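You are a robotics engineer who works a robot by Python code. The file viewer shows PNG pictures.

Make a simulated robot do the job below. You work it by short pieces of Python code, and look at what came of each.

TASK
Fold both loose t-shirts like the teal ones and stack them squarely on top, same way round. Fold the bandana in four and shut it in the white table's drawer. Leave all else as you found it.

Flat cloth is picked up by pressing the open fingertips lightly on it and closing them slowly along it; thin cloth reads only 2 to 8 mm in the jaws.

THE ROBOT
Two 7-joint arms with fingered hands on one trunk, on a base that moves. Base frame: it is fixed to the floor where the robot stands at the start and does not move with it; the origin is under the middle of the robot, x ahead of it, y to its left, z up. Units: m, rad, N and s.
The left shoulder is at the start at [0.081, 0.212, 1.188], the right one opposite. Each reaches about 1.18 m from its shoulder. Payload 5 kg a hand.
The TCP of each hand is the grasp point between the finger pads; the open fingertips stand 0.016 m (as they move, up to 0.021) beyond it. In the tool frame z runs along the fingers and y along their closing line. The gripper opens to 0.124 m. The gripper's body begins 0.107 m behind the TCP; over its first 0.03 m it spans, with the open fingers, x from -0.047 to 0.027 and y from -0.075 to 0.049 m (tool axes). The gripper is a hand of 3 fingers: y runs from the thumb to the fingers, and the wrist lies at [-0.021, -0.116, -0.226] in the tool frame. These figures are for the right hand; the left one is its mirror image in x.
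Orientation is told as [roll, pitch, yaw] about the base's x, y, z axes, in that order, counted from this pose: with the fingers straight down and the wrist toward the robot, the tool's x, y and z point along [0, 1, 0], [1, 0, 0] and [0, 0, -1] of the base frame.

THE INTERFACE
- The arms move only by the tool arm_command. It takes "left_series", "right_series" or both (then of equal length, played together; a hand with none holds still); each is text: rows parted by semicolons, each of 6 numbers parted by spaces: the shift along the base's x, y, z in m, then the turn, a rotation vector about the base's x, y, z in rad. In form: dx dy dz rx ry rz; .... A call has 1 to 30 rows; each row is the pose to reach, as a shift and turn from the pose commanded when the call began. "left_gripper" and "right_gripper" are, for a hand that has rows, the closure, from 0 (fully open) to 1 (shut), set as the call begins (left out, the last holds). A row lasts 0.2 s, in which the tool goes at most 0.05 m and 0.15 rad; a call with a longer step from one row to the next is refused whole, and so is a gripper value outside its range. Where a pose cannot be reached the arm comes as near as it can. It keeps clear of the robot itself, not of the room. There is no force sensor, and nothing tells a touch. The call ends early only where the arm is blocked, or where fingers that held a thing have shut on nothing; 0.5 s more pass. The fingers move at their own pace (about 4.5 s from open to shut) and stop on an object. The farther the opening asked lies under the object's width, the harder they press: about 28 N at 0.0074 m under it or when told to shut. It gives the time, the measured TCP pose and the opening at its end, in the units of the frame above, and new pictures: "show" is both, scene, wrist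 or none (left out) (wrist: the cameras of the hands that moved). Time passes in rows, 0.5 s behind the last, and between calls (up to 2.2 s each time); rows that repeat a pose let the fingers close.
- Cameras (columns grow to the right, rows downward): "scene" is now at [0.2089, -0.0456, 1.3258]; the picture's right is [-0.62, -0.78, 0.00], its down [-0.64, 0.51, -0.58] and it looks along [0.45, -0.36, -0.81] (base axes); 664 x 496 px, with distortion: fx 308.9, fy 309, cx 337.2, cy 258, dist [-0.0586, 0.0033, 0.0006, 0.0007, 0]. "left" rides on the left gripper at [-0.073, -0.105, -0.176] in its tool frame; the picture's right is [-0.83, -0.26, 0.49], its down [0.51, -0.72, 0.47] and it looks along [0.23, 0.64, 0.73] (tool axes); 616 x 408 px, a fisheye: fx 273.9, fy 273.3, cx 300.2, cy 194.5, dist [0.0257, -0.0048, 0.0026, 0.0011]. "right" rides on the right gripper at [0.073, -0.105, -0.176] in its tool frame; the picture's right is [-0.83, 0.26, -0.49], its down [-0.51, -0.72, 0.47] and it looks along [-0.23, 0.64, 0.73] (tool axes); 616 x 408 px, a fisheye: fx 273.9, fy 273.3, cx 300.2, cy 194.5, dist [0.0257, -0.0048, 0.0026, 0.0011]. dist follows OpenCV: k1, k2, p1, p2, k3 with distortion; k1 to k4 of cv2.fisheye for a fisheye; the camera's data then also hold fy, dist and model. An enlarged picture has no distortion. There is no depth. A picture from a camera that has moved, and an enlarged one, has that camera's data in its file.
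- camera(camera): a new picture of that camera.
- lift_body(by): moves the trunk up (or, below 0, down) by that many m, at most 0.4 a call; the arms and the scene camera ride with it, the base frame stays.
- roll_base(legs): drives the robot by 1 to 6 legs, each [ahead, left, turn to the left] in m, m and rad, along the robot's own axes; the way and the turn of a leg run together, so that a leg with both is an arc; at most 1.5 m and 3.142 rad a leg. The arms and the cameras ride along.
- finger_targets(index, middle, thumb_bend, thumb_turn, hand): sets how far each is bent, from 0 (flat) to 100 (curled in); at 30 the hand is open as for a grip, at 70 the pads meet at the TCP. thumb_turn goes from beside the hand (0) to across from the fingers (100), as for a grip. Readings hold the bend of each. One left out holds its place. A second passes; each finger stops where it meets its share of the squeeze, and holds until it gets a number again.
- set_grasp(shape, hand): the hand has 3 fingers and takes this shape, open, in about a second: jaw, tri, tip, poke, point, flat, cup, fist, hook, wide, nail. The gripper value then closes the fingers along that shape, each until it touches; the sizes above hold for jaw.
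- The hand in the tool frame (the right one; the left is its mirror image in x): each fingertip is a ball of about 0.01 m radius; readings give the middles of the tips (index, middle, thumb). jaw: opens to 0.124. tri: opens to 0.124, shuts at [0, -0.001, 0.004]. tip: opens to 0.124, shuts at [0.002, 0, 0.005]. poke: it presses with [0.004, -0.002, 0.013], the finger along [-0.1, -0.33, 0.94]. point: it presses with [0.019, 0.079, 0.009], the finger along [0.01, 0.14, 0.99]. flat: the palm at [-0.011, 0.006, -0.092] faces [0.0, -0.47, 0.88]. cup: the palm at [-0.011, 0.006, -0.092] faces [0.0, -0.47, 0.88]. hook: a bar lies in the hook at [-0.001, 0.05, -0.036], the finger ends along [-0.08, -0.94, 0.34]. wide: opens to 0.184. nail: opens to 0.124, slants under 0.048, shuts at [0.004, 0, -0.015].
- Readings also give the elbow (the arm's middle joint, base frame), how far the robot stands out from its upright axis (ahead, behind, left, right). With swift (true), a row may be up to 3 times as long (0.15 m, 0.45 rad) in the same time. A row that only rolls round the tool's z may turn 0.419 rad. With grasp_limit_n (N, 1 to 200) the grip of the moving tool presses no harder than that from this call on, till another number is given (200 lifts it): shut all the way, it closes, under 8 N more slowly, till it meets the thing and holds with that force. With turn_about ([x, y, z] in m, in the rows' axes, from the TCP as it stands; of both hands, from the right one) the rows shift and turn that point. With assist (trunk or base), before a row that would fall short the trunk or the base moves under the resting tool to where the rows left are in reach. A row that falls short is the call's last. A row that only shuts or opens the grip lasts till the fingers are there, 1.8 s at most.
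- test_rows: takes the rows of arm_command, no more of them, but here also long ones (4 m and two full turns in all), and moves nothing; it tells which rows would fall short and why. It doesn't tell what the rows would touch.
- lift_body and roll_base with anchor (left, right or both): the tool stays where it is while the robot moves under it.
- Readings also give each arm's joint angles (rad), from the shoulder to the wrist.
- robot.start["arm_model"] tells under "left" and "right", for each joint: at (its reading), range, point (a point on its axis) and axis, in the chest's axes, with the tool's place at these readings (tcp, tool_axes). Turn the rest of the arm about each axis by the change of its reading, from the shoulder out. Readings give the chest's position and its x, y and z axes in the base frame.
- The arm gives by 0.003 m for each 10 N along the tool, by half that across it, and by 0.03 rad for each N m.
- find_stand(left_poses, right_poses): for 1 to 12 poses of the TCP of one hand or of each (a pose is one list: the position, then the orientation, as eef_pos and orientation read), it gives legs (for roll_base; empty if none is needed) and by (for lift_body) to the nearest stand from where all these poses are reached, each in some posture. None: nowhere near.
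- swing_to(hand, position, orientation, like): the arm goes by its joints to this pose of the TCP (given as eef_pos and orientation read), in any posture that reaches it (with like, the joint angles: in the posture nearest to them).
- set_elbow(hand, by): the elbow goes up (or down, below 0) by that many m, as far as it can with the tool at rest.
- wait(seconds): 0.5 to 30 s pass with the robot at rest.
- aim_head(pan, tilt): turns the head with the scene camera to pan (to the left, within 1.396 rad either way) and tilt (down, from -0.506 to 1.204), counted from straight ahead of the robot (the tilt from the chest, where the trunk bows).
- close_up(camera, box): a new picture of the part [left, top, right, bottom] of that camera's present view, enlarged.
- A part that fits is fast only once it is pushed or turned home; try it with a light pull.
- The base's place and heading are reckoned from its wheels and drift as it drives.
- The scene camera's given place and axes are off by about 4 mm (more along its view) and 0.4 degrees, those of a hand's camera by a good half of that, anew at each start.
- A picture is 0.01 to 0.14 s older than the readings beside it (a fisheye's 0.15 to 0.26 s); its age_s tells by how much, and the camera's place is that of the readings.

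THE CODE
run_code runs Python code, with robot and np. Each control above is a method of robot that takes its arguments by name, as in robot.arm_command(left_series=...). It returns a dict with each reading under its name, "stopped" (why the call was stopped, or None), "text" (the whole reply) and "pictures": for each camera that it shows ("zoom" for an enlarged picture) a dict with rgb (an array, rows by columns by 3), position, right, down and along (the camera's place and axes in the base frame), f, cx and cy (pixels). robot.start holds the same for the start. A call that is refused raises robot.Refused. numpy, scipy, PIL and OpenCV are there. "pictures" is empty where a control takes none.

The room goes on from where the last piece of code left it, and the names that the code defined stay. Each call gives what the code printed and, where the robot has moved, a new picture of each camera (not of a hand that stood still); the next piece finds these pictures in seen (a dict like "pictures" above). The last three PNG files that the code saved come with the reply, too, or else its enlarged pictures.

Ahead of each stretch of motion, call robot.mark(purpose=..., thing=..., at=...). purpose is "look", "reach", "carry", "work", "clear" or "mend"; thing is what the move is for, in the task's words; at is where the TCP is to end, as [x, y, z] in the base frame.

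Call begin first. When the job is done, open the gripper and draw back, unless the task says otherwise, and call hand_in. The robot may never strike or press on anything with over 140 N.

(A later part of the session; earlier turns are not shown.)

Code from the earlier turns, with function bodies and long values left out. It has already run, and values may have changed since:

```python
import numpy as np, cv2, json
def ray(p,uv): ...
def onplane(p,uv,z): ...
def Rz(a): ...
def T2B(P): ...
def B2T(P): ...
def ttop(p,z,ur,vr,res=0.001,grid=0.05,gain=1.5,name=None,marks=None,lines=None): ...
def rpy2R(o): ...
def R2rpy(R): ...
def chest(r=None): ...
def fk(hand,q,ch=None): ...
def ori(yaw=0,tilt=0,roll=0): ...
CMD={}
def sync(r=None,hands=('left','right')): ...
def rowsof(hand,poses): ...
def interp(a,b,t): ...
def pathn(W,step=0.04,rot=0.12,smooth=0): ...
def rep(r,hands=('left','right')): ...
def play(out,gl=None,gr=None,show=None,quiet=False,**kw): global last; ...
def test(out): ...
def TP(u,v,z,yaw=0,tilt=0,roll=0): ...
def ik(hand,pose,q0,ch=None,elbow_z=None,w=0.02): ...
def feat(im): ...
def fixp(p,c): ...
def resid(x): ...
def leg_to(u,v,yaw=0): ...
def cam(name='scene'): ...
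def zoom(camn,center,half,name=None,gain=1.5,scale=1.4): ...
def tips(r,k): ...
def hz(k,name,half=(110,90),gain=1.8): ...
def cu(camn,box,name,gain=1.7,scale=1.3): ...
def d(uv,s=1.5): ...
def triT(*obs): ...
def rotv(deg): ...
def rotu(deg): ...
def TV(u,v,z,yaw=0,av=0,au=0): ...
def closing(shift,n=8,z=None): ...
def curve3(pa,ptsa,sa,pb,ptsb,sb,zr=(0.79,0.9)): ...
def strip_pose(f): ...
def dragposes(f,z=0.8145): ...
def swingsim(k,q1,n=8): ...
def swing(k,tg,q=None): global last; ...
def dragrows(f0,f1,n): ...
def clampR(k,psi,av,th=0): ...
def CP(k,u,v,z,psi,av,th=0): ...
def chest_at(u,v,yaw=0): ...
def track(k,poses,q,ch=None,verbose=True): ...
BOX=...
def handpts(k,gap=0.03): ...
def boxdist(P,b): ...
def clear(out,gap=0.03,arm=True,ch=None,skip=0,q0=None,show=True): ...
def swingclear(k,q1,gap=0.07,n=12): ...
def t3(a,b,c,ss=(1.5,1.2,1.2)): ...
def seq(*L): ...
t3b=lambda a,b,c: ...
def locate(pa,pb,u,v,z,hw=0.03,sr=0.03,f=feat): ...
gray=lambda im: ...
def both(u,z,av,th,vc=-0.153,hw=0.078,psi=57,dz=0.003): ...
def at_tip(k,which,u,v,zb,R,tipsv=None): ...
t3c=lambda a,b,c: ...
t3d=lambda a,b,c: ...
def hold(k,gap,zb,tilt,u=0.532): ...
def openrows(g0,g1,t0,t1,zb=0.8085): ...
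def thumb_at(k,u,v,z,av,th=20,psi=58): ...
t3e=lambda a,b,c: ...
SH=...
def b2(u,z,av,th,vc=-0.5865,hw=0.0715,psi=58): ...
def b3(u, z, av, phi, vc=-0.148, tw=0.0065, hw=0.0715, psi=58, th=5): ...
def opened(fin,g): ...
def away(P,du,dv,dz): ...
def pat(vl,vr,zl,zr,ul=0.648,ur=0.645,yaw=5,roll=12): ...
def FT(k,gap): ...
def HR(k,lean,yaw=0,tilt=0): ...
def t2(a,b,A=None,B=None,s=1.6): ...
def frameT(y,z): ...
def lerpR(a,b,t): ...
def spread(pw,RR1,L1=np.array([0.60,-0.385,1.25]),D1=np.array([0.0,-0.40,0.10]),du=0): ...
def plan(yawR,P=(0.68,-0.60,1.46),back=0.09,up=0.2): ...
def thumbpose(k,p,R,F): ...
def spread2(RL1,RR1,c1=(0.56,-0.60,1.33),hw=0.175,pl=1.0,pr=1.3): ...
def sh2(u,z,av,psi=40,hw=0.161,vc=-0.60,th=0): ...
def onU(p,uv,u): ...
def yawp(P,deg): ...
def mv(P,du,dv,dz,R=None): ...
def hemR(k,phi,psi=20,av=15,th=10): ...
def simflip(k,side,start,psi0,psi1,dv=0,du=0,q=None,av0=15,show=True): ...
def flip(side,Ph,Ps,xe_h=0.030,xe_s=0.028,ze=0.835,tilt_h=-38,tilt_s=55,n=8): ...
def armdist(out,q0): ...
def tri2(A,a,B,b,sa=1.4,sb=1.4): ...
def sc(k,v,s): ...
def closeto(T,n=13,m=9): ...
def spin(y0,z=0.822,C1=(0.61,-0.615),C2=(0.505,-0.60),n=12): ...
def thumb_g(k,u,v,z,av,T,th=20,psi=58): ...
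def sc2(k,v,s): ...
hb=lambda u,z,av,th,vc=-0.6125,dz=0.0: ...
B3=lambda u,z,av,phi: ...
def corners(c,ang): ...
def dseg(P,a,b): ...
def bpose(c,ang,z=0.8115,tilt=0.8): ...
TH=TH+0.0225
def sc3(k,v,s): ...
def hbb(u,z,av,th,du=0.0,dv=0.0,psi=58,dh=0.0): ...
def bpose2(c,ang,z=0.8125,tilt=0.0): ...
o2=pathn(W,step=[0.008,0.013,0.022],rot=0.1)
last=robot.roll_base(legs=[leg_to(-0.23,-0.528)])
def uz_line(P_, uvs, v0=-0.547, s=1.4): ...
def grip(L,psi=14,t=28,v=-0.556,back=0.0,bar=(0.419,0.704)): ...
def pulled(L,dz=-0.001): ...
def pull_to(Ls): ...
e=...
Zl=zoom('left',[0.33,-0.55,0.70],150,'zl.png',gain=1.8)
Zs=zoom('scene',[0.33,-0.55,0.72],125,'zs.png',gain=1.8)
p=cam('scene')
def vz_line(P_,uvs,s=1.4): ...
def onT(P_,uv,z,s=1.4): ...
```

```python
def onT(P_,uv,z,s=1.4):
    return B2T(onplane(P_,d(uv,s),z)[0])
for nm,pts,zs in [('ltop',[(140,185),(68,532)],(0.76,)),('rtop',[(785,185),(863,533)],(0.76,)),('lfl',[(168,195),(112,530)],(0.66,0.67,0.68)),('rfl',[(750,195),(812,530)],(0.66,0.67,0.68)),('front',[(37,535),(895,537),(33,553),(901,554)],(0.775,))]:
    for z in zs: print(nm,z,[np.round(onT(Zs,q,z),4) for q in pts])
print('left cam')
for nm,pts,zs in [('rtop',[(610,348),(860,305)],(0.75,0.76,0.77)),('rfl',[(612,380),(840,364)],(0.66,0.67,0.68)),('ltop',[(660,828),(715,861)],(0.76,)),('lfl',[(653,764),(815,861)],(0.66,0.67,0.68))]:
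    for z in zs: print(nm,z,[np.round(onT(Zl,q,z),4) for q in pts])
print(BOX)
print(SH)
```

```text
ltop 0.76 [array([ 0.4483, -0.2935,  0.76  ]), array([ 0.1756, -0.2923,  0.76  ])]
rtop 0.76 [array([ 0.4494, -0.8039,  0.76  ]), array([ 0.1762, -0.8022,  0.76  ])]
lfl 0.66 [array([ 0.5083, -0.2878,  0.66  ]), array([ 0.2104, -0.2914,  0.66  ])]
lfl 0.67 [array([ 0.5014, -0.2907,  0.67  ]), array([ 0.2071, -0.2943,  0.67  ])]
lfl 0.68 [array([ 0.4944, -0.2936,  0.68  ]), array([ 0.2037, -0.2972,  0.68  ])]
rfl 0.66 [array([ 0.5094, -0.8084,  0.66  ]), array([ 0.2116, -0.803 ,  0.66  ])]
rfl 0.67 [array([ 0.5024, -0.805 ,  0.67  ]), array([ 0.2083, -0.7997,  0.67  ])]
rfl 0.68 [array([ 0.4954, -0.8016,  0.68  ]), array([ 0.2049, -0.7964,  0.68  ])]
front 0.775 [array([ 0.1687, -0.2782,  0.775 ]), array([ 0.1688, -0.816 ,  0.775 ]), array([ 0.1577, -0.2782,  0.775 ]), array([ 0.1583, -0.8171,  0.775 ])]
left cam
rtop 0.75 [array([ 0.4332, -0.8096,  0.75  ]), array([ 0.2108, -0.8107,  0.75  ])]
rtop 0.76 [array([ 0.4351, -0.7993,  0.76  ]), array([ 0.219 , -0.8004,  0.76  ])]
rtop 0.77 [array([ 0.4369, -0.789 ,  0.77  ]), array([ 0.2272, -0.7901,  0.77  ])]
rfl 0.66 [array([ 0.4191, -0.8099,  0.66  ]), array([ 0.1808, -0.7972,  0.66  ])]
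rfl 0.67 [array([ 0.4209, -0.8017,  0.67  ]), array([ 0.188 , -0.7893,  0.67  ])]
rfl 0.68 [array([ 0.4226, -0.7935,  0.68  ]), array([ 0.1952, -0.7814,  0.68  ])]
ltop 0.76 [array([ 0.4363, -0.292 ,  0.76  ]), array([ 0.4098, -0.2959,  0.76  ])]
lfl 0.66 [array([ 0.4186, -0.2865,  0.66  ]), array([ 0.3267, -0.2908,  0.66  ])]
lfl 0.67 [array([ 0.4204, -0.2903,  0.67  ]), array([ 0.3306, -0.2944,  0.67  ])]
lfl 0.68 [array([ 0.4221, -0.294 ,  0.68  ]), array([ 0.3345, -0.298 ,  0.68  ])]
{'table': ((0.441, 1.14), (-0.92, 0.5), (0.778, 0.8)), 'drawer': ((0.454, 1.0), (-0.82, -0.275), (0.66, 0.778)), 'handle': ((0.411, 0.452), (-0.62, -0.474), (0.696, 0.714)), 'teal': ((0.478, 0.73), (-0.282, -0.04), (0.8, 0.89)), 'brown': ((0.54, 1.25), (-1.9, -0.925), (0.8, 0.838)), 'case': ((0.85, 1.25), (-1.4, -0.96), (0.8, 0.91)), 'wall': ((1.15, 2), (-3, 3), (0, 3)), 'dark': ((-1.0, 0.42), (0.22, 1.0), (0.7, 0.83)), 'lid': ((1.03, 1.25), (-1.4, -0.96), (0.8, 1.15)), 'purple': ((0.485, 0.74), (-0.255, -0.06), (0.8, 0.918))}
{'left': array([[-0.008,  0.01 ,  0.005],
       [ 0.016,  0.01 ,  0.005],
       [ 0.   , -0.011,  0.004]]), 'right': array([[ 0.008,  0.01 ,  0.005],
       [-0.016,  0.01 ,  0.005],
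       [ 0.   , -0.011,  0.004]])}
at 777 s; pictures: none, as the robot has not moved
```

```python
BOXshut={k:BOX[k] for k in ('drawer','handle')}
BOX.pop('drawer'); BOX.pop('handle')
BOX['dfront']=((0.157,0.170),(-0.82,-0.275),(0.66,0.776))
BOX['dleft']=((0.165,0.51),(-0.294,-0.286),(0.66,0.762))
BOX['dright']=((0.165,0.51),(-0.81,-0.802),(0.66,0.762))
BOX['dfloor']=((0.165,0.51),(-0.81,-0.286),(0.66,0.671))
BOX['dback']=((0.502,0.51),(-0.81,-0.286),(0.66,0.762))
print(FT('left',0.068), last['left_finger_gap'], tips(last,'left'))
for tl in (0,-0.2,-1,1):
    P=TP(0.70,-0.515,0.814,-55,tl)
    print(tl,[np.round(B2T(P[0]+P[1]@np.array(t)),4) for t in FT('left',0.068)])
print(last['left_joint angles'], last['left_elbow'])
Pa=TP(0.675,-0.509,0.865,-55,-0.2); Pb=TP(0.70,-0.515,0.832,-55,-0.2); Pc=TP(0.70,-0.515,0.815,-55,-0.2); Pd=TP(0.492,-0.50,0.815,-55,-0.2)
out=pathn({'left':[Pa,Pb,Pc,Pd]},step=0.03)
r=test(out); clear(out)
try: armdist(out)
except Exception as e: print(e)
```

```text
[[-0.008  0.044  0.005]
 [ 0.016  0.044  0.005]
 [ 0.    -0.045  0.004]] 0.0676 [[ 0.6361 -0.5349  0.9197]
 [ 0.6562 -0.5204  0.9188]
 [ 0.5908 -0.4565  0.9213]]
0 [array([ 0.7187, -0.5556,  0.809 ]), array([ 0.7383, -0.5419,  0.809 ]), array([ 0.6742, -0.4781,  0.81  ])]
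-0.2 [array([ 0.7187, -0.5556,  0.8088]), array([ 0.7383, -0.5419,  0.8088]), array([ 0.6742, -0.4781,  0.8102])]
-1 [array([ 0.7186, -0.5556,  0.8082]), array([ 0.7383, -0.5418,  0.8082]), array([ 0.6742, -0.4781,  0.8108])]
1 [array([ 0.7187, -0.5557,  0.8098]), array([ 0.7384, -0.5419,  0.8098]), array([ 0.6742, -0.4782,  0.8092])]
[1.833, 0.489, -1.93, 1.281, 1.847, -0.574, -0.295] [0.246, -0.0931, 1.3062]
13 rows: every row is in reach
left fingertips at the last pose, as now bent (base frame): [[0.574, -0.463, 0.811], [0.592, -0.445, 0.811], [0.517, -0.393, 0.813]]
left clear {'table': (-0.0, 12, 0), 'dback': (0.038, 12, 0)} ik worst 0.0 q end [ 1.79  0.56 -2.1   1.58  1.32 -0.37  0.24]
armdist() missing 1 required positional argument: 'q0'
at 777 s; pictures: scene
```

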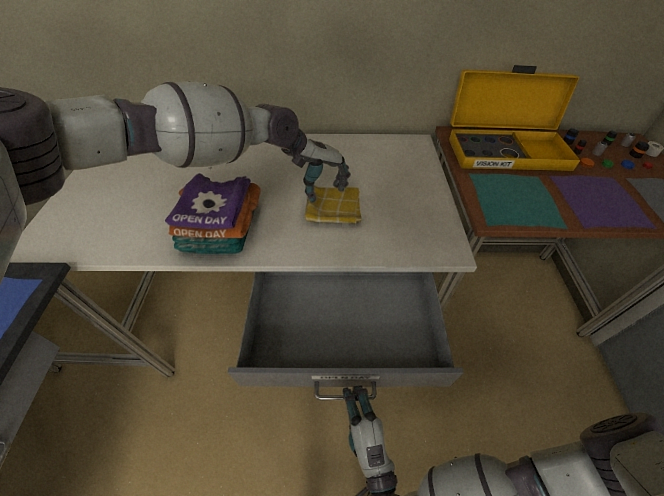

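```python
VC=-0.50
def laypath(v=VC,yaw=-12):
    return [TP(0.420,v,0.808,yaw,45),TP(0.395,v,0.795,yaw,42),TP(0.365,v,0.765,yaw,34),TP(0.335,v,0.728,yaw,24),TP(0.305,v,0.703,yaw,15),TP(0.275,v,0.692,yaw,8)]
for yaw in (-25,-12,0):
    W=[Pa,Pb,Pc,Pd,TP(0.485,VC,0.85,-52,3),TP(0.42,VC,0.865,-35,20),TP(0.375,VC,0.83,yaw,42),TP(0.39,VC,0.805,yaw,45)]+laypath(VC,yaw)
    out=pathn({'left':W},step=0.04,rot=0.14)
    print(yaw,len(out['left']))
    clear(out,gap=0.02)
    out2=pathn({'left':W},step=0.1,rot=0.3)
    r=test(out2)
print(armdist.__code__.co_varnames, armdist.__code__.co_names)
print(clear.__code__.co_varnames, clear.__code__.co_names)
```

```text
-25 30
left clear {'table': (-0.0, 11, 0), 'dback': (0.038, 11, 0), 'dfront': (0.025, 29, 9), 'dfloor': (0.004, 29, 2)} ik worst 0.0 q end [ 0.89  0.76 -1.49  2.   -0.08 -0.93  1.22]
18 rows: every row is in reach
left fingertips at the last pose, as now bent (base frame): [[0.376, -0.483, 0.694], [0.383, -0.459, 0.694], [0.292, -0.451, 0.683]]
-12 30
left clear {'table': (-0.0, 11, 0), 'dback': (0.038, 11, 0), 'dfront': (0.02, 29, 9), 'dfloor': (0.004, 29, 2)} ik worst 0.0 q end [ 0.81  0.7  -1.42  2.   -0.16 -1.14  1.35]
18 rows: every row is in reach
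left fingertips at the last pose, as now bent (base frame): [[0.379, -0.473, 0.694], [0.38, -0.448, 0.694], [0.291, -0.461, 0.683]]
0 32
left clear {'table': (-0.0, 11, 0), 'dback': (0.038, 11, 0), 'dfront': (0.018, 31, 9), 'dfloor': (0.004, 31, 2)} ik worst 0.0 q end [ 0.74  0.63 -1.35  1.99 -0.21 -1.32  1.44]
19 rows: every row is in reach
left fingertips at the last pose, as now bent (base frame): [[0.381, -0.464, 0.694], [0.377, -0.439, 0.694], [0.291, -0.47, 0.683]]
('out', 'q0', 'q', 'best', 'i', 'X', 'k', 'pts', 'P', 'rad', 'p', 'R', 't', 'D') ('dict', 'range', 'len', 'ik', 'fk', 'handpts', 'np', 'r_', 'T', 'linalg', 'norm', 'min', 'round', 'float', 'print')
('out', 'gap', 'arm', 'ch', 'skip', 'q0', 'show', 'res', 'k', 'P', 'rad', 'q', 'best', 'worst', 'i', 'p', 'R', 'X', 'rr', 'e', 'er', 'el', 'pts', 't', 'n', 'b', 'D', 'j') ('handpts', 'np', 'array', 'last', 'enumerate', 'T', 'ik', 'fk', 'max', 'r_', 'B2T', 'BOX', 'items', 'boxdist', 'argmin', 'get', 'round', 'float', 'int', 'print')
at 777 s; pictures: scene
```

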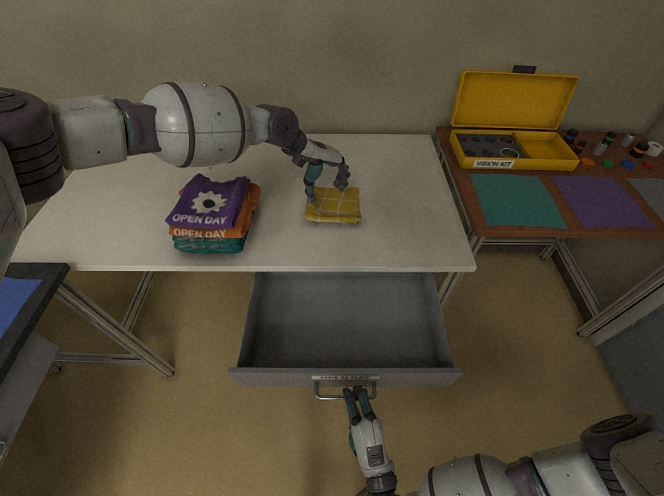

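```python
Pa=TP(0.675,-0.509,0.868,-55,0); Pb=TP(0.70,-0.515,0.834,-55,0); Pc=TP(0.70,-0.515,0.816,-55,0)
robot.mark(purpose='reach',thing='the folded bandana',at=[float(x) for x in Pc[0]])
out=seq(pathn({'left':[Pa,Pb]},step=0.035),{'left':[TP(0.70,-0.515,0.823,-55,0),Pc]})
play(out)
print(tips(last,'left'))
Zl=zoom('left',[0.69,-0.515,0.805],110,'zl.png',gain=1.5)
Zs=zoom('scene',[0.69,-0.515,0.805],60,'zs.png',gain=1.5)
```

```text
Traceback (most recent call last):
  File "code290", line 3, in <module>
    out=seq(pathn({'left':[Pa,Pb]},step=0.035),{'left':[TP(0.70,-0.515,0.823,-55,0),Pc]})
  File "code52", line 4, in seq
    def seq(*L): return {k:[x[k] for x in L] for k in ('left','right')}
                            ~^^^
KeyError: 'right'
at 777 s; pictures: none, as the robot has not moved
```

```python
out=pathn({'left':[Pa,Pb]},step=0.035); out['left']+= [TP(0.70,-0.515,0.823,-55,0),Pc]
play(out)
print(tips(last,'left'))
Zl=zoom('left',[0.69,-0.515,0.805],110,'zl.png',gain=1.5)
Zs=zoom('scene',[0.69,-0.515,0.805],60,'zs.png',gain=1.5)
```

```text
left T [ 0.7006 -0.5152  0.8165] err [ 0.0007 -0.0001  0.0005] rot 0.004 gap 0.0678 bend [48.0, 48.0, 49.0, 100.0] q [1.573, 0.213, -1.709, 0.661, 2.014, -0.689, -0.768] elbow [ 0.27 -0.25  1.19]
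[[ 0.7186 -0.5563  0.8119]
 [ 0.7389 -0.542   0.811 ]
 [ 0.6743 -0.4773  0.8133]]
at 778 s; pictures: scene, left, zl.png, zs.png
```

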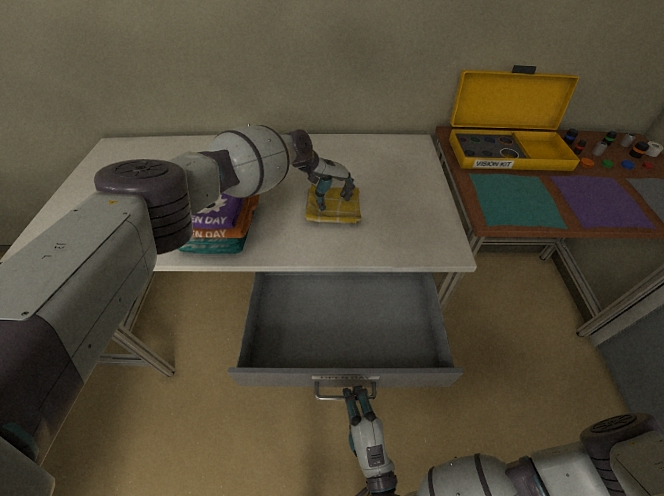

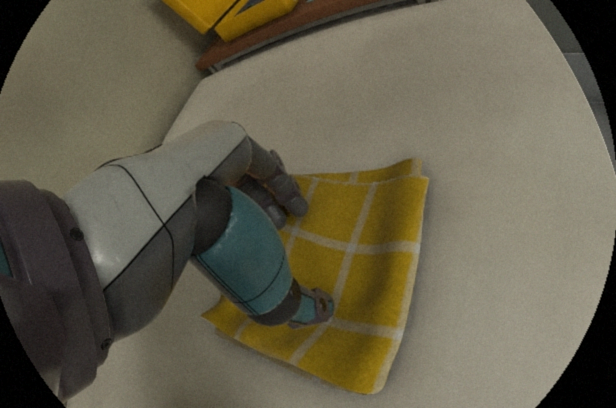

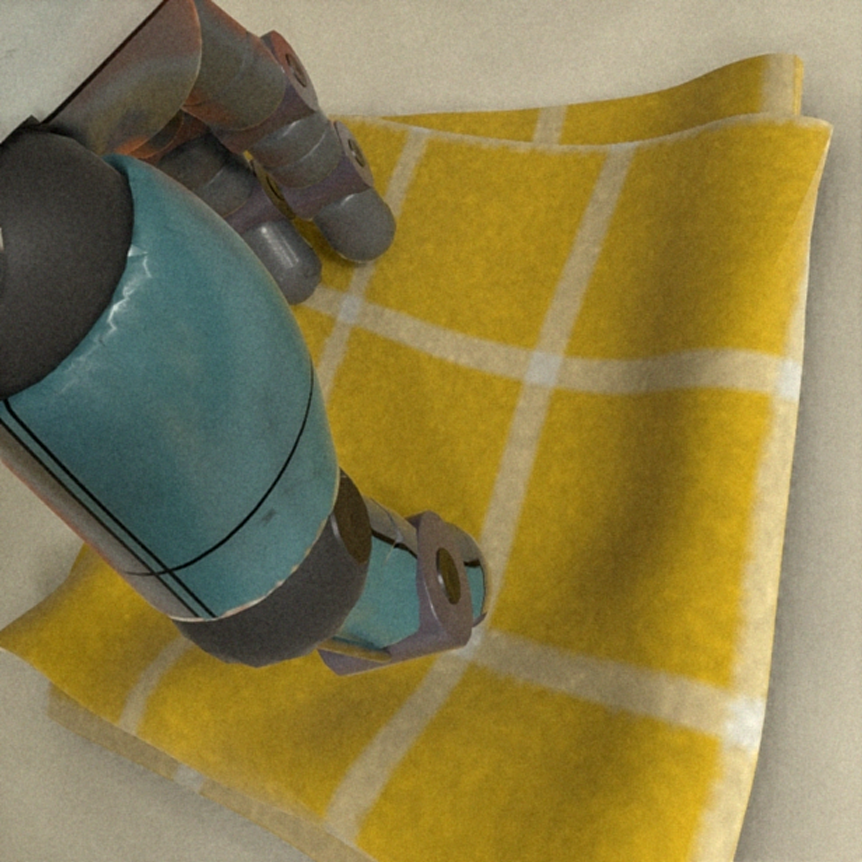

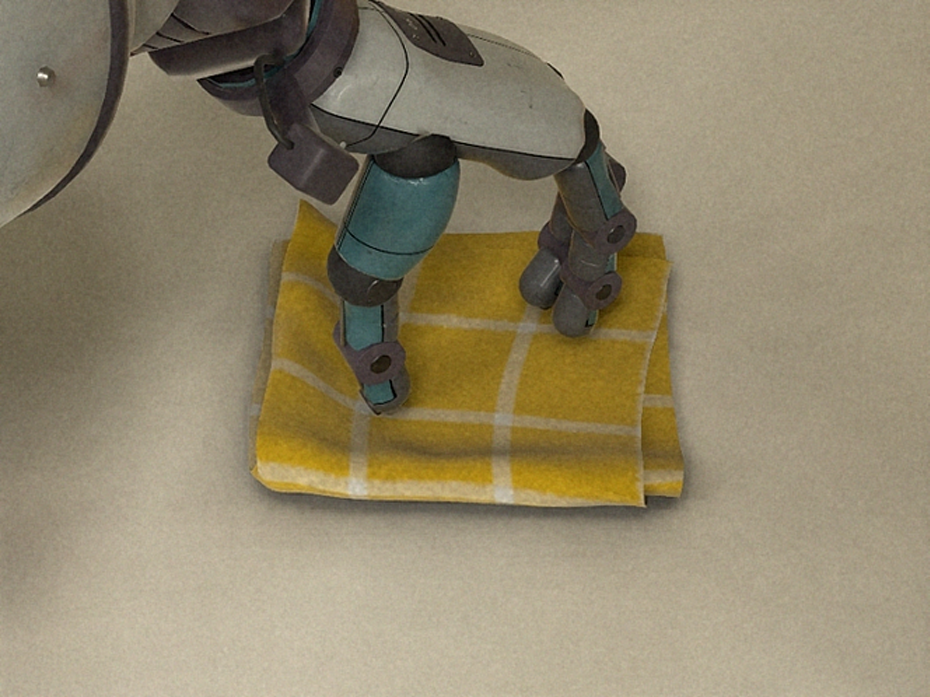

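```python
robot.mark(purpose='work',thing='the folded bandana',at=[float(x) for x in TP(0.492,VC,0.811,-55,1.0)[0]])
play({'left':[TP(0.70,-0.515,0.8105,-55,1.0)]})
print(tips(last,'left'))
Zl=zoom('left',[0.69,-0.515,0.805],110,'zl.png',gain=1.5)
```

```text
left T [ 0.7006 -0.5152  0.8161] err [ 0.0007 -0.0001  0.0056] rot 0.010 gap 0.0684 bend [48.0, 48.0, 49.0, 100.0] q [1.569, 0.213, -1.703, 0.658, 2.012, -0.686, -0.771] elbow [ 0.26 -0.25  1.19]
[[ 0.7187 -0.5562  0.8117]
 [ 0.7389 -0.5419  0.8108]
 [ 0.6742 -0.4773  0.8127]]
at 779 s; pictures: scene, zl.png
```

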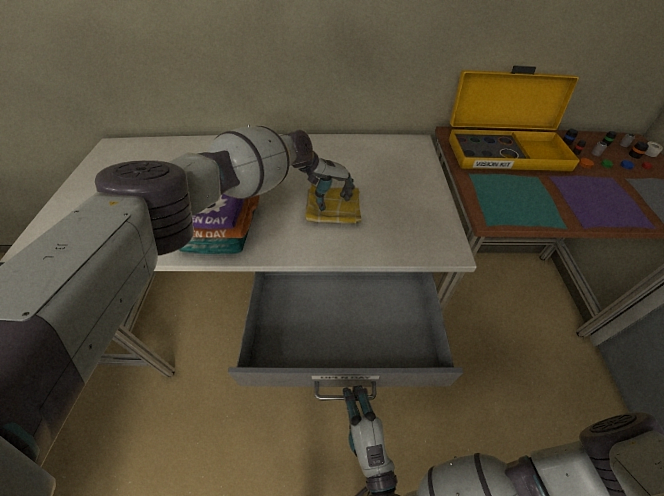

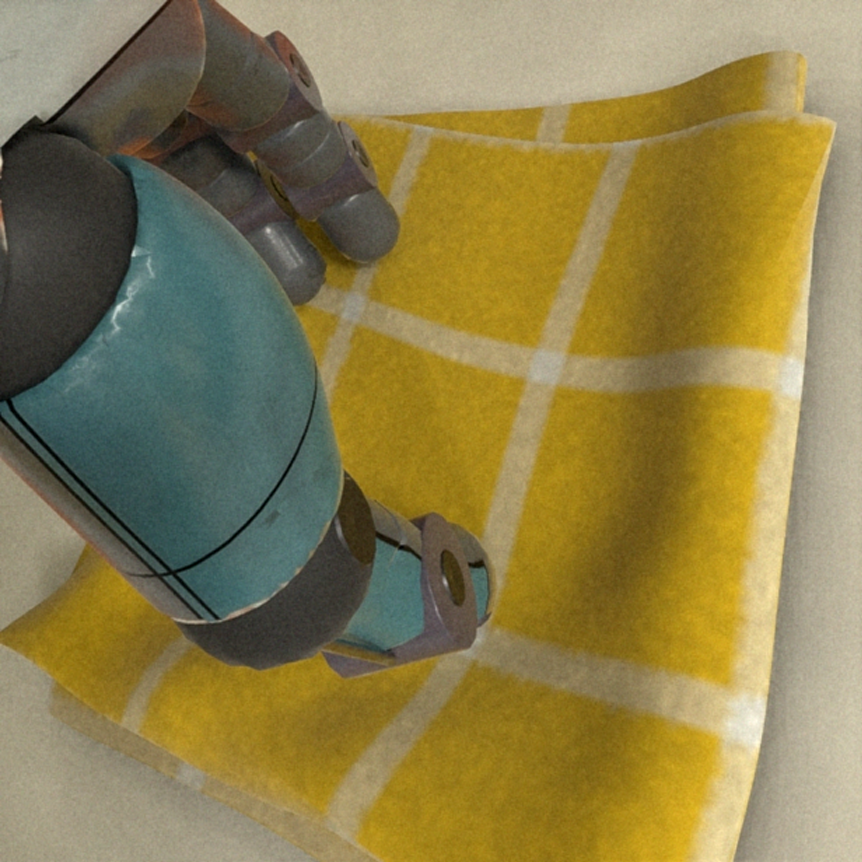

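```python
def dragP(u,z=0.812,tl=0.5):
    f=(0.70-u)/(0.70-0.492)
    return TP(u,-0.515+f*(VC+0.515),z,-55,tl)
play({'left':[dragP(u) for u in (0.694,0.682,0.664,0.642,0.62,0.60)]})
print(tips(last,'left'))
Zl=zoom('left',[0.59,-0.508,0.805],110,'zl.png',gain=1.5)
```

```text
left T [ 0.6008 -0.5081  0.8158] err [ 0.0008 -0.0002  0.0038] rot 0.004 gap 0.0692 bend [48.0, 48.0, 48.0, 99.0] q [1.696, 0.433, -1.962, 1.203, 1.819, -0.454, -0.335] elbow [ 0.25 -0.15  1.25]
[[ 0.6188 -0.5491  0.8113]
 [ 0.6385 -0.5358  0.8123]
 [ 0.5734 -0.4707  0.8124]]
at 781 s; pictures: scene, left, zl.png
```

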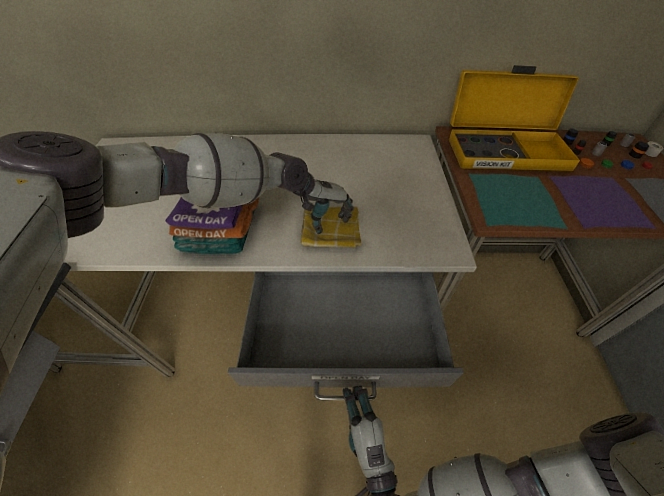

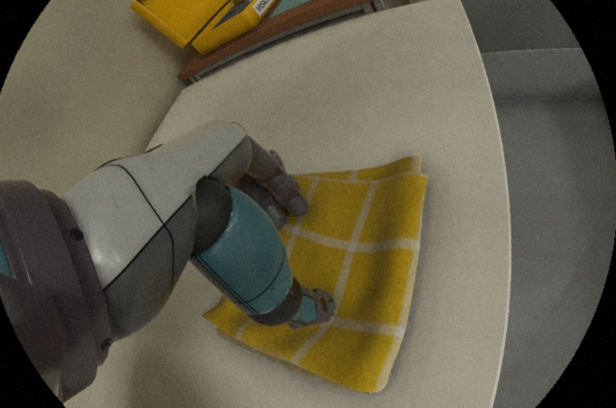

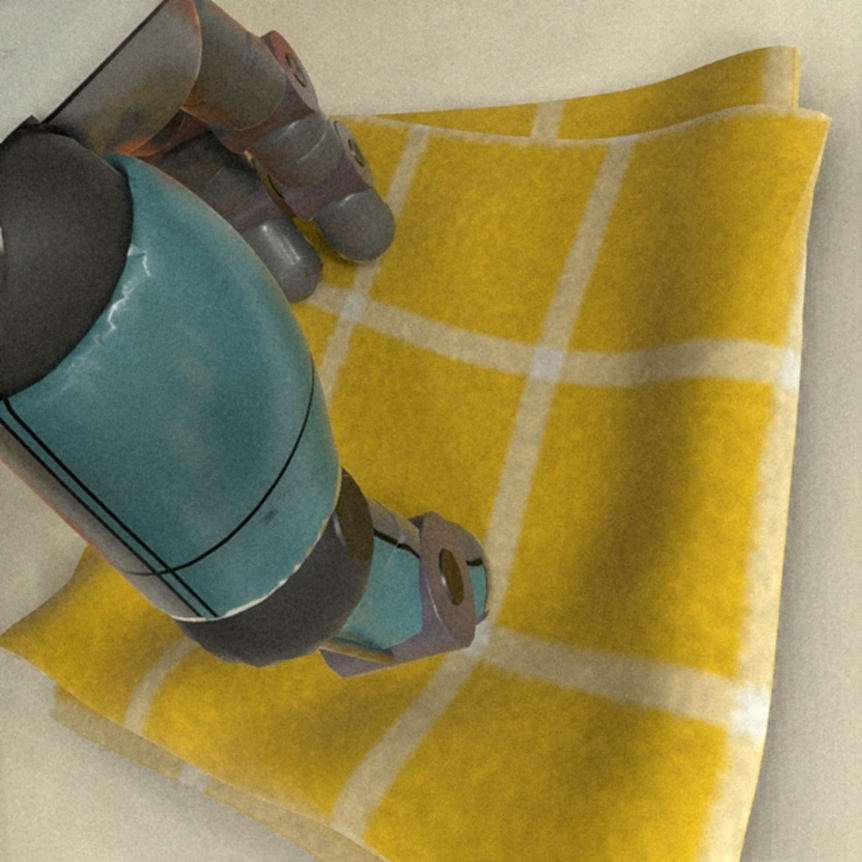

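```python
play({'left':[dragP(u) for u in (0.588,0.568,0.546,0.525,0.507,0.495)]})
print(tips(last,'left'))
Zl=zoom('left',[0.47,-0.50,0.805],110,'zl.png',gain=1.5)
Zs=zoom('scene',[0.47,-0.50,0.805],70,'zs.png',gain=1.5)
p=cam('scene')
ttop(p,0.805,(0.33,0.65),(-0.68,-0.33),res=0.0005,name='t.png')
```

```text
left T [ 0.4958 -0.5012  0.816 ] err [ 0.001  -0.0008  0.004 ] rot 0.004 gap 0.0696 bend [48.0, 47.0, 47.0, 100.0] q [1.794, 0.555, -2.112, 1.571, 1.321, -0.347, 0.243] elbow [ 0.23 -0.09  1.28]
[[ 0.5139 -0.5422  0.8116]
 [ 0.5332 -0.5293  0.8115]
 [ 0.4698 -0.4636  0.8112]]
at 783 s; pictures: scene, left, zl.png, zs.png, t.png
```

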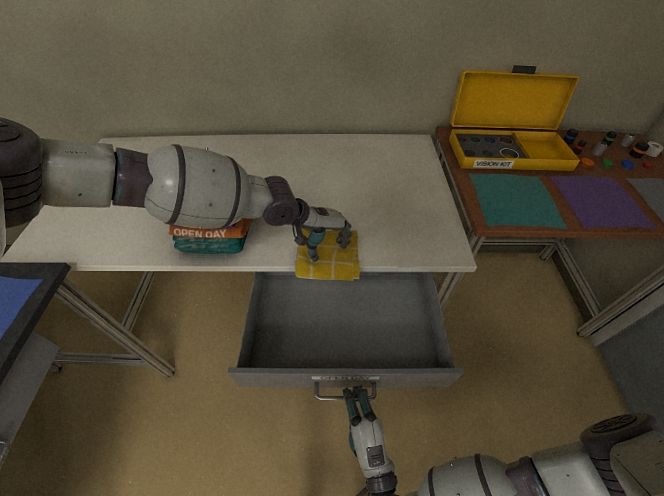

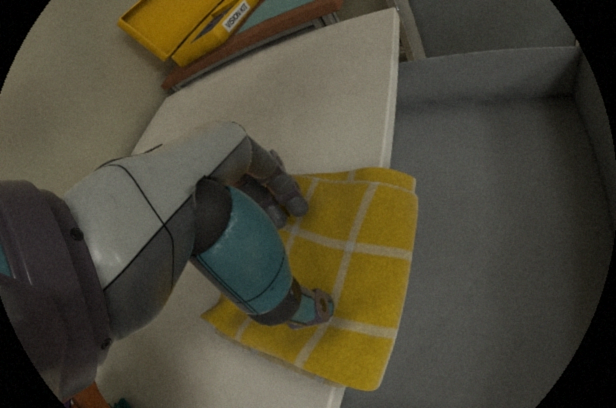

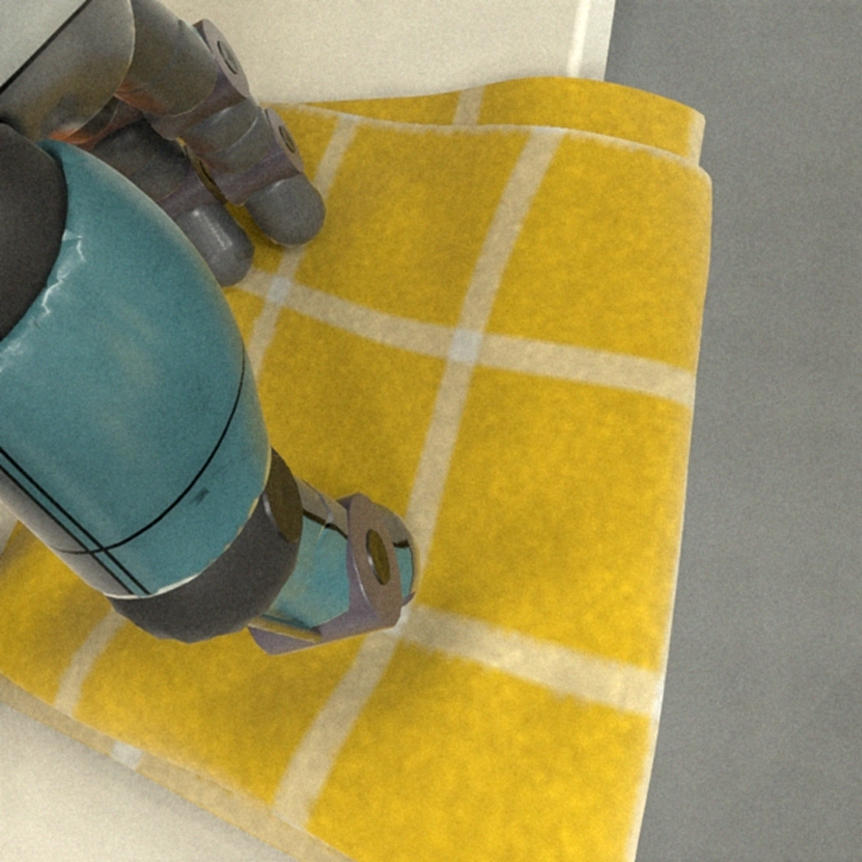

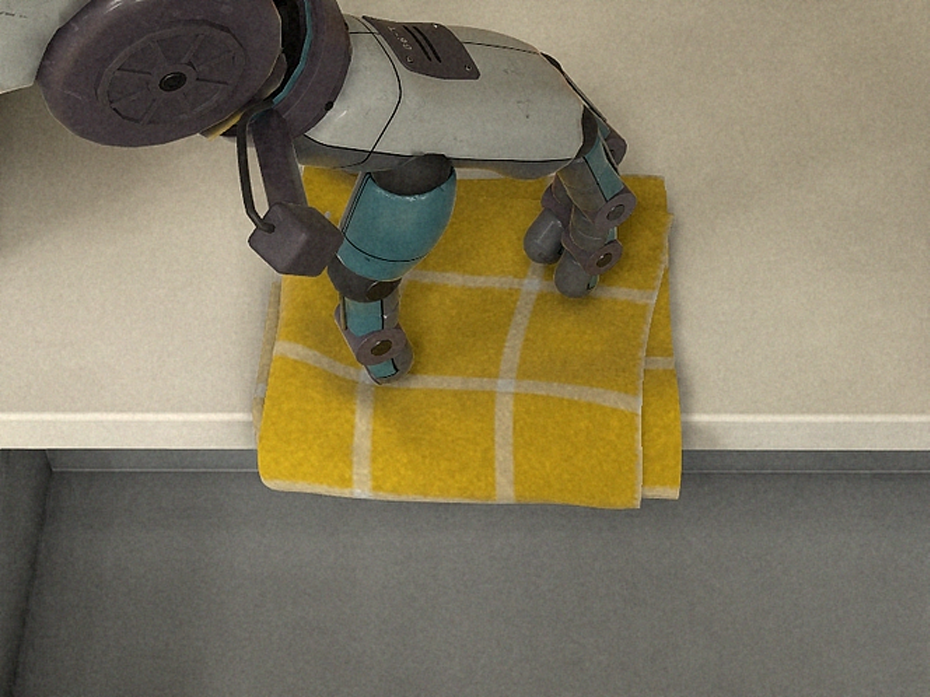

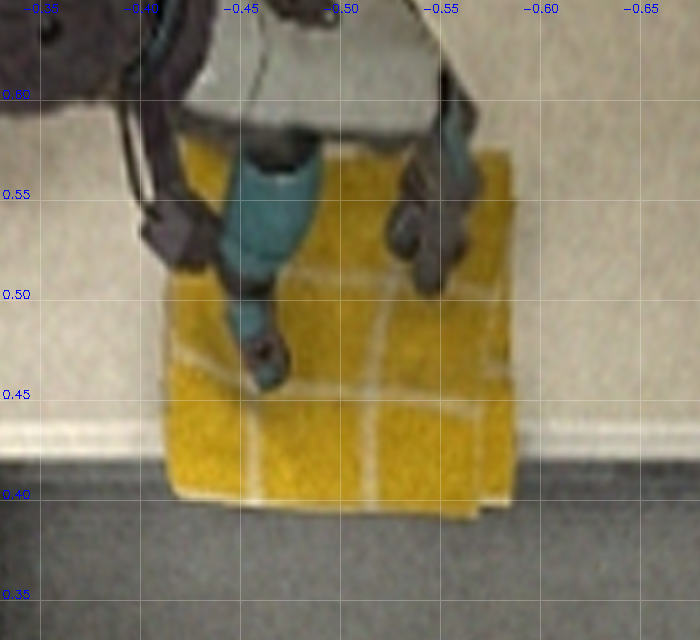

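```python
for a,b in [((505,500),(692,392)),((360,493),(655,700)),((640,507),(710,178)),((678,498),(703,120))]:
    print(tri2(Zs,a,Zl,b))
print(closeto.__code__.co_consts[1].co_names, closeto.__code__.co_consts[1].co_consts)
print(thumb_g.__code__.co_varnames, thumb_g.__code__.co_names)
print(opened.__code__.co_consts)
for g in (0.07,0.05,0.03,0.004): print(g,FT('left',g))
```

```text
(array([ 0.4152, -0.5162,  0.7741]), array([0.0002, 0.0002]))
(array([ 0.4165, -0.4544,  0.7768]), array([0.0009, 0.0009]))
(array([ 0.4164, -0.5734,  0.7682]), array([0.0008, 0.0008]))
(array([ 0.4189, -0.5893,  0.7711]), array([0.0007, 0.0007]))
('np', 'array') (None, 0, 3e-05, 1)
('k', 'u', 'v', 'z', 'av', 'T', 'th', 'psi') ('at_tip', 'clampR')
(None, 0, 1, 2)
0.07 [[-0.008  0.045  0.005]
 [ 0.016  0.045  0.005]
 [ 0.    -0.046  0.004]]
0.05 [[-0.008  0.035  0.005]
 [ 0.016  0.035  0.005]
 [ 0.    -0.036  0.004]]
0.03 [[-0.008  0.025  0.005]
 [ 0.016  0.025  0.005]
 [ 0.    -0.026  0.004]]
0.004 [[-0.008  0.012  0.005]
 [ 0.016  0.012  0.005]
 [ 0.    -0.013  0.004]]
at 783 s; pictures: none, as the robot has not moved
```

```python
YW,PT=-8,50
def thumbP(u,z,gap,v=VC,yaw=YW,pt=PT):
    R=ori(yaw,pt)
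    t=FT('left',gap)[2]
    return (T2B(np.array([u,v,z]))-R@t,R)
A=TP(0.493,VC,0.843,-55,0.5); B_=TP(0.452,VC,0.865,-40,18); C_=TP(0.412,VC,0.85,-20,40); D_=thumbP(0.372,0.778,0.07)
E_=thumbP(0.396,0.752,0.085); F_=thumbP(0.424,0.750,0.085); G_=thumbP(0.426,0.776,0.085); H_=thumbP(0.423,0.798,0.085); I_=thumbP(0.423,0.798,0.004)
out=pathn({'left':[A,B_,C_,D_]},step=0.035,rot=0.13)
print(len(out['left'])); clear(out,gap=0.07)
outall=pathn({'left':[A,B_,C_,D_,E_,F_,G_,H_]},step=0.045,rot=0.145); print(len(outall['left'])); clear(outall,gap=0.085,skip=3)
r=test(outall)
for X in (D_,E_,F_,G_,H_): print(B2T(X[0]),[np.round(B2T(X[0]+X[1]@t),3) for t in FT('left',0.085)])
print([np.round(B2T(I_[0]+I_[1]@t),3) for t in FT('left',0.004)])
```

```text
12
left clear {'table': (0.028, 0, 0), 'dfront': (0.036, 11, 13)} ik worst 0.0 q end [ 0.61  0.62 -1.16  1.91 -1.04 -0.98  1.66]
14
left clear {'dfront': (0.017, 10, 13), 'table': (0.03, 12, 7)} ik worst 0.0001 q end [ 0.69  0.6  -1.13  1.87 -0.94 -0.94  1.62]
14 rows: every row is in reach
left fingertips at the last pose, as now bent (base frame): [[0.545, -0.444, 0.873], [0.545, -0.42, 0.874], [0.486, -0.437, 0.805]]
[ 0.3982 -0.5037  0.8158] [array([ 0.434, -0.517,  0.853]), array([ 0.438, -0.493,  0.853]), array([ 0.367, -0.499,  0.772])]
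[ 0.427  -0.5044  0.7956] [array([ 0.463, -0.518,  0.833]), array([ 0.466, -0.494,  0.833]), array([ 0.396, -0.5  ,  0.752])]
[ 0.455  -0.5044  0.7936] [array([ 0.491, -0.518,  0.831]), array([ 0.494, -0.494,  0.831]), array([ 0.424, -0.5  ,  0.75 ])]
[ 0.457  -0.5044  0.8196] [array([ 0.493, -0.518,  0.857]), array([ 0.496, -0.494,  0.857]), array([ 0.426, -0.5  ,  0.776])]
[ 0.454  -0.5044  0.8416] [array([ 0.49 , -0.518,  0.879]), array([ 0.493, -0.494,  0.879]), array([ 0.423, -0.5  ,  0.798])]
[array([ 0.439, -0.51 ,  0.817]), array([ 0.442, -0.486,  0.817]), array([ 0.423, -0.5  ,  0.798])]
at 783 s; pictures: scene
```

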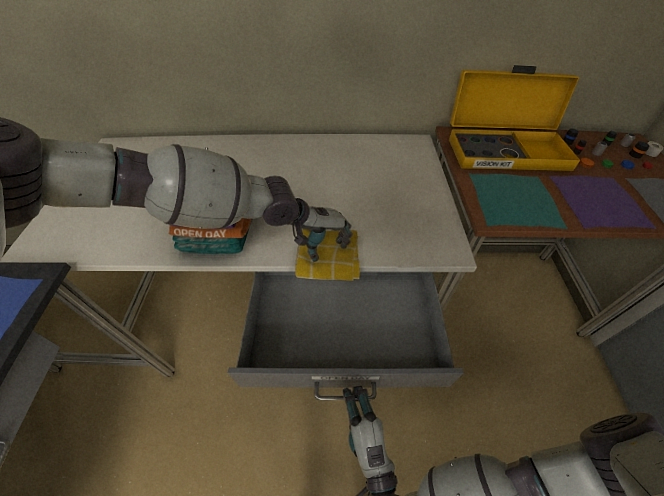

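```python
PT=46
def thumbP(u,z,gap,v=VC,yaw=YW,pt=None):
    R=ori(yaw,PT if pt is None else pt)
    t=FT('left',gap)[2]
    return (T2B(np.array([u,v,z]))-R@t,R)
C_=TP(0.415,VC,0.852,-20,36); D_=thumbP(0.376,0.780,0.07)
E_=thumbP(0.400,0.753,0.088); F_=thumbP(0.424,0.751,0.088); G_=thumbP(0.426,0.776,0.088); H_=thumbP(0.423,0.798,0.088); I_=thumbP(0.423,0.798,0.004)
outall=pathn({'left':[A,B_,C_,D_,E_,F_,G_,H_]},step=0.035,rot=0.13); clear(outall,gap=0.088,skip=3)
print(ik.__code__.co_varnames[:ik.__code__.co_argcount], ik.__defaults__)
q=np.array(last['left_joint angles'])
for P in outall['left']:
    res=ik('left',P[0],P[1],q) if ik.__code__.co_varnames[1]!='q' else ik('left',q,P[0],P[1])
    q=res[0]; print(np.round(q,2))
o2={'left':outall['left'],'right':[CMD['right']]*len(outall['left'])}
armdist(o2,{k:np.array(last[k+'_joint angles']) for k in ('left','right')})
```

```text
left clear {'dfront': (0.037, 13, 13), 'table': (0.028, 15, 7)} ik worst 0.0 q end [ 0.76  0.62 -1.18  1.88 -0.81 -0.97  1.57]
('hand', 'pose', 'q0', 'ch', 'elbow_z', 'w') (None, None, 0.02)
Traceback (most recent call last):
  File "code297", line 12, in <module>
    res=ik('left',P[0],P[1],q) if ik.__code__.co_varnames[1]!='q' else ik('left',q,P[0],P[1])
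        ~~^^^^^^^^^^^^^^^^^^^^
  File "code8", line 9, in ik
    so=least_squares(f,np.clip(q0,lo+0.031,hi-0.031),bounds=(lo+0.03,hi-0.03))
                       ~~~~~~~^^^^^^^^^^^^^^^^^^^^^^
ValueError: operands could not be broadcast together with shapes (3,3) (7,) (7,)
at 783 s; pictures: none, as the robot has not moved
```

```python
q=np.array(last['left_joint angles'])
for P in outall['left']:
    res=ik('left',P,q); q=res[0]; print(np.round(q,2))
o2={'left':outall['left'],'right':[CMD['right']]*len(outall['left'])}
armdist(o2,{k:np.array(last[k+'_joint angles']) for k in ('left','right')})
```

```text
[ 1.83  0.58 -2.11  1.61  1.34 -0.37  0.24]
[ 1.73  0.66 -1.97  1.7   1.03 -0.42  0.48]
[ 1.61  0.73 -1.82  1.77  0.78 -0.47  0.65]
[ 1.48  0.78 -1.69  1.84  0.57 -0.51  0.79]
[ 1.35  0.81 -1.57  1.9   0.38 -0.56  0.92]
[ 1.2   0.82 -1.45  1.95  0.14 -0.63  1.06]
[ 1.07  0.81 -1.36  1.99 -0.08 -0.7   1.18]
[ 0.95  0.79 -1.29  2.02 -0.28 -0.76  1.3 ]
[ 0.85  0.77 -1.24  2.03 -0.47 -0.84  1.4 ]
[ 0.78  0.73 -1.22  2.01 -0.63 -0.89  1.47]
[ 0.72  0.68 -1.21  1.97 -0.77 -0.95  1.54]
[ 0.68  0.64 -1.21  1.93 -0.91 -1.01  1.61]
[ 0.69  0.62 -1.2   1.88 -0.91 -0.99  1.63]
[ 0.7   0.61 -1.2   1.83 -0.92 -0.96  1.66]
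[ 0.73  0.59 -1.19  1.78 -0.9  -0.93  1.66]
[ 0.75  0.6  -1.19  1.83 -0.85 -0.95  1.62]
[ 0.76  0.62 -1.18  1.88 -0.81 -0.97  1.57]
arm distance (0.107, 11)
at 783 s; pictures: none, as the robot has not moved
```

```python
out=pathn({'left':[A,B_,C_,D_]},step=0.035,rot=0.13)
r=test(out)
if 'every row' in r['text']:
    robot.mark(purpose='reach',thing="the bandana's fold",at=[float(x) for x in I_[0]])
    play(out)
    print(last['stopped'],tips(last,'left'))
Zl=zoom('left',[0.42,-0.50,0.785],100,'zl.png',gain=1.5)
Zs=zoom('scene',[0.44,-0.50,0.80],70,'zs.png',gain=1.5)
```

```text
12 rows: every row is in reach
left fingertips at the last pose, as now bent (base frame): [[0.499, -0.452, 0.845], [0.498, -0.428, 0.846], [0.435, -0.445, 0.781]]
left T [ 0.4034 -0.5043  0.8166] err [-0.0013 -0.0004  0.0007] rot 0.005 gap 0.0692 bend [48.0, 47.0, 48.0, 100.0] q [0.702, 0.651, -1.241, 1.936, -0.899, -1.031, 1.625] elbow [-0.02 -0.05  0.97]
None [[ 0.4358 -0.5178  0.8448]
 [ 0.4402 -0.4935  0.8449]
 [ 0.3752 -0.4999  0.7807]]
at 786 s; pictures: scene, left, zl.png, zs.png
```

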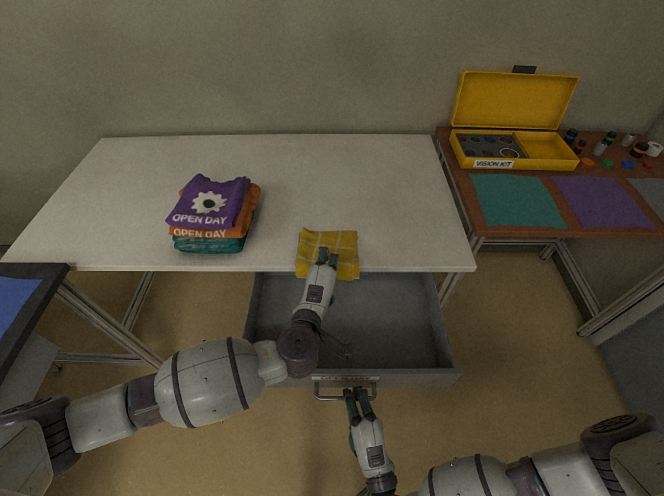

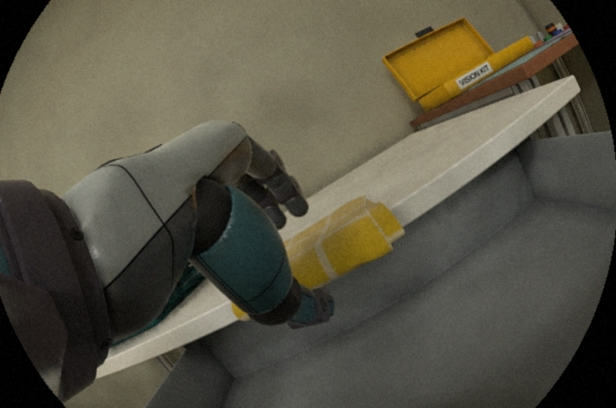

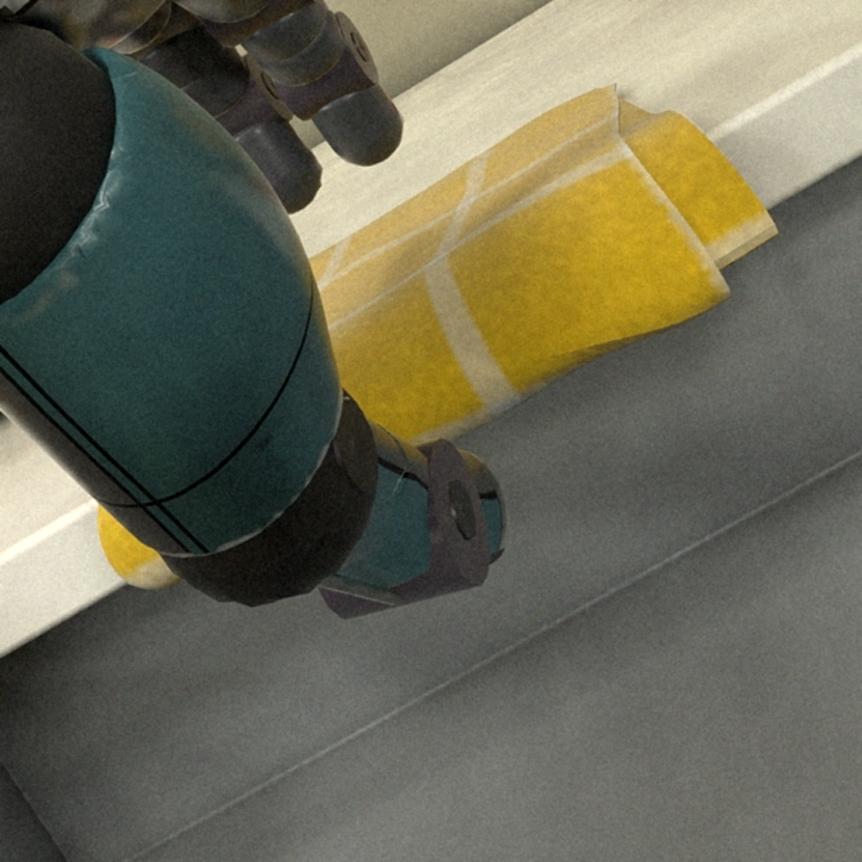

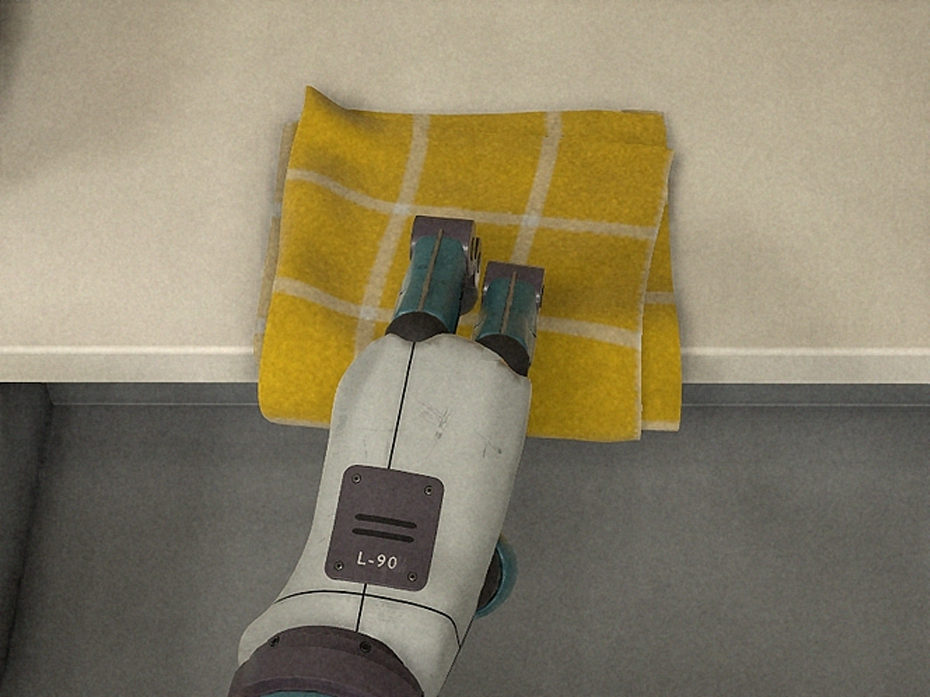

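```python
def onU(P_,uv,u,s=1.4):
    a=onT(P_,uv,0.60,s); c=B2T(np.array(P_['position']))
    return c+(a-c)*(u-c[0])/(a[0]-c[0])
for uv in [(505,410),(440,443),(730,296)]:
    print(uv,[np.round(onU(Zl,uv,u),4) for u in (0.41,0.42,0.43)])
print('slab bottom',[np.round(onU(Zl,uv,0.442),4) for uv in [(800,192),(60,622)]])
print('slab top',[np.round(onU(Zl,uv,0.442),4) for uv in [(800,82),(40,537)]])
print(tri2(Zs,(640,438),Zl,(730,296)), tri2(Zs,(679,430),Zl,(777,233)))
```

```text
(505, 410) [array([ 0.41  , -0.5154,  0.7751]), array([ 0.42  , -0.5139,  0.7711]), array([ 0.43  , -0.5123,  0.7671])]
(440, 443) [array([ 0.41  , -0.4992,  0.7761]), array([ 0.42  , -0.4969,  0.7721]), array([ 0.43  , -0.4947,  0.7681])]
(730, 296) [array([ 0.41  , -0.5698,  0.772 ]), array([ 0.42  , -0.5708,  0.7679]), array([ 0.43  , -0.5718,  0.7637])]
slab bottom [array([ 0.442 , -0.6005,  0.7723]), array([ 0.442 , -0.3806,  0.7729])]
slab top [array([ 0.442 , -0.614 ,  0.7956]), array([ 0.442 , -0.3889,  0.7951])]
(array([ 0.4164, -0.5716,  0.7693]), array([0.0012, 0.0012])) (array([ 0.4159, -0.5875,  0.7763]), array([0.0013, 0.0013]))
at 786 s; pictures: none, as the robot has not moved
```

```python
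E_=thumbP(0.400,0.753,0.088); F_=thumbP(0.424,0.751,0.088); G_=thumbP(0.4265,0.774,0.088); H_=thumbP(0.424,0.796,0.088)
out=pathn({'left':[E_,F_,G_,H_]},step=0.013)
print(len(out['left']))
r=test(out)
if 'every row' in r['text']:
    play(out,gl=1-0.088/0.124)
    print(last['stopped'],tips(last,'left'))
Zl=zoom('left',[0.43,-0.50,0.805],100,'zl.png',gain=1.5)
Zs=zoom('scene',[0.44,-0.50,0.80],70,'zs.png',gain=1.5)
```

```text
9
9 rows: every row is in reach
left fingertips at the last pose, as now bent (base frame): [[0.552, -0.444, 0.867], [0.552, -0.419, 0.868], [0.489, -0.437, 0.803]]
left T [ 0.4576 -0.5047  0.8385] err [-0.0014 -0.      0.0002] rot 0.005 gap 0.087 bend [42.0, 41.0, 42.0, 99.0] q [0.782, 0.627, -1.211, 1.883, -0.806, -0.984, 1.59] elbow [ 0.01 -0.06  0.98]
None [[ 0.4967 -0.5195  0.8741]
 [ 0.5011 -0.4946  0.8739]
 [ 0.4225 -0.4999  0.7961]]
at 789 s; pictures: scene, left, zl.png, zs.png
```

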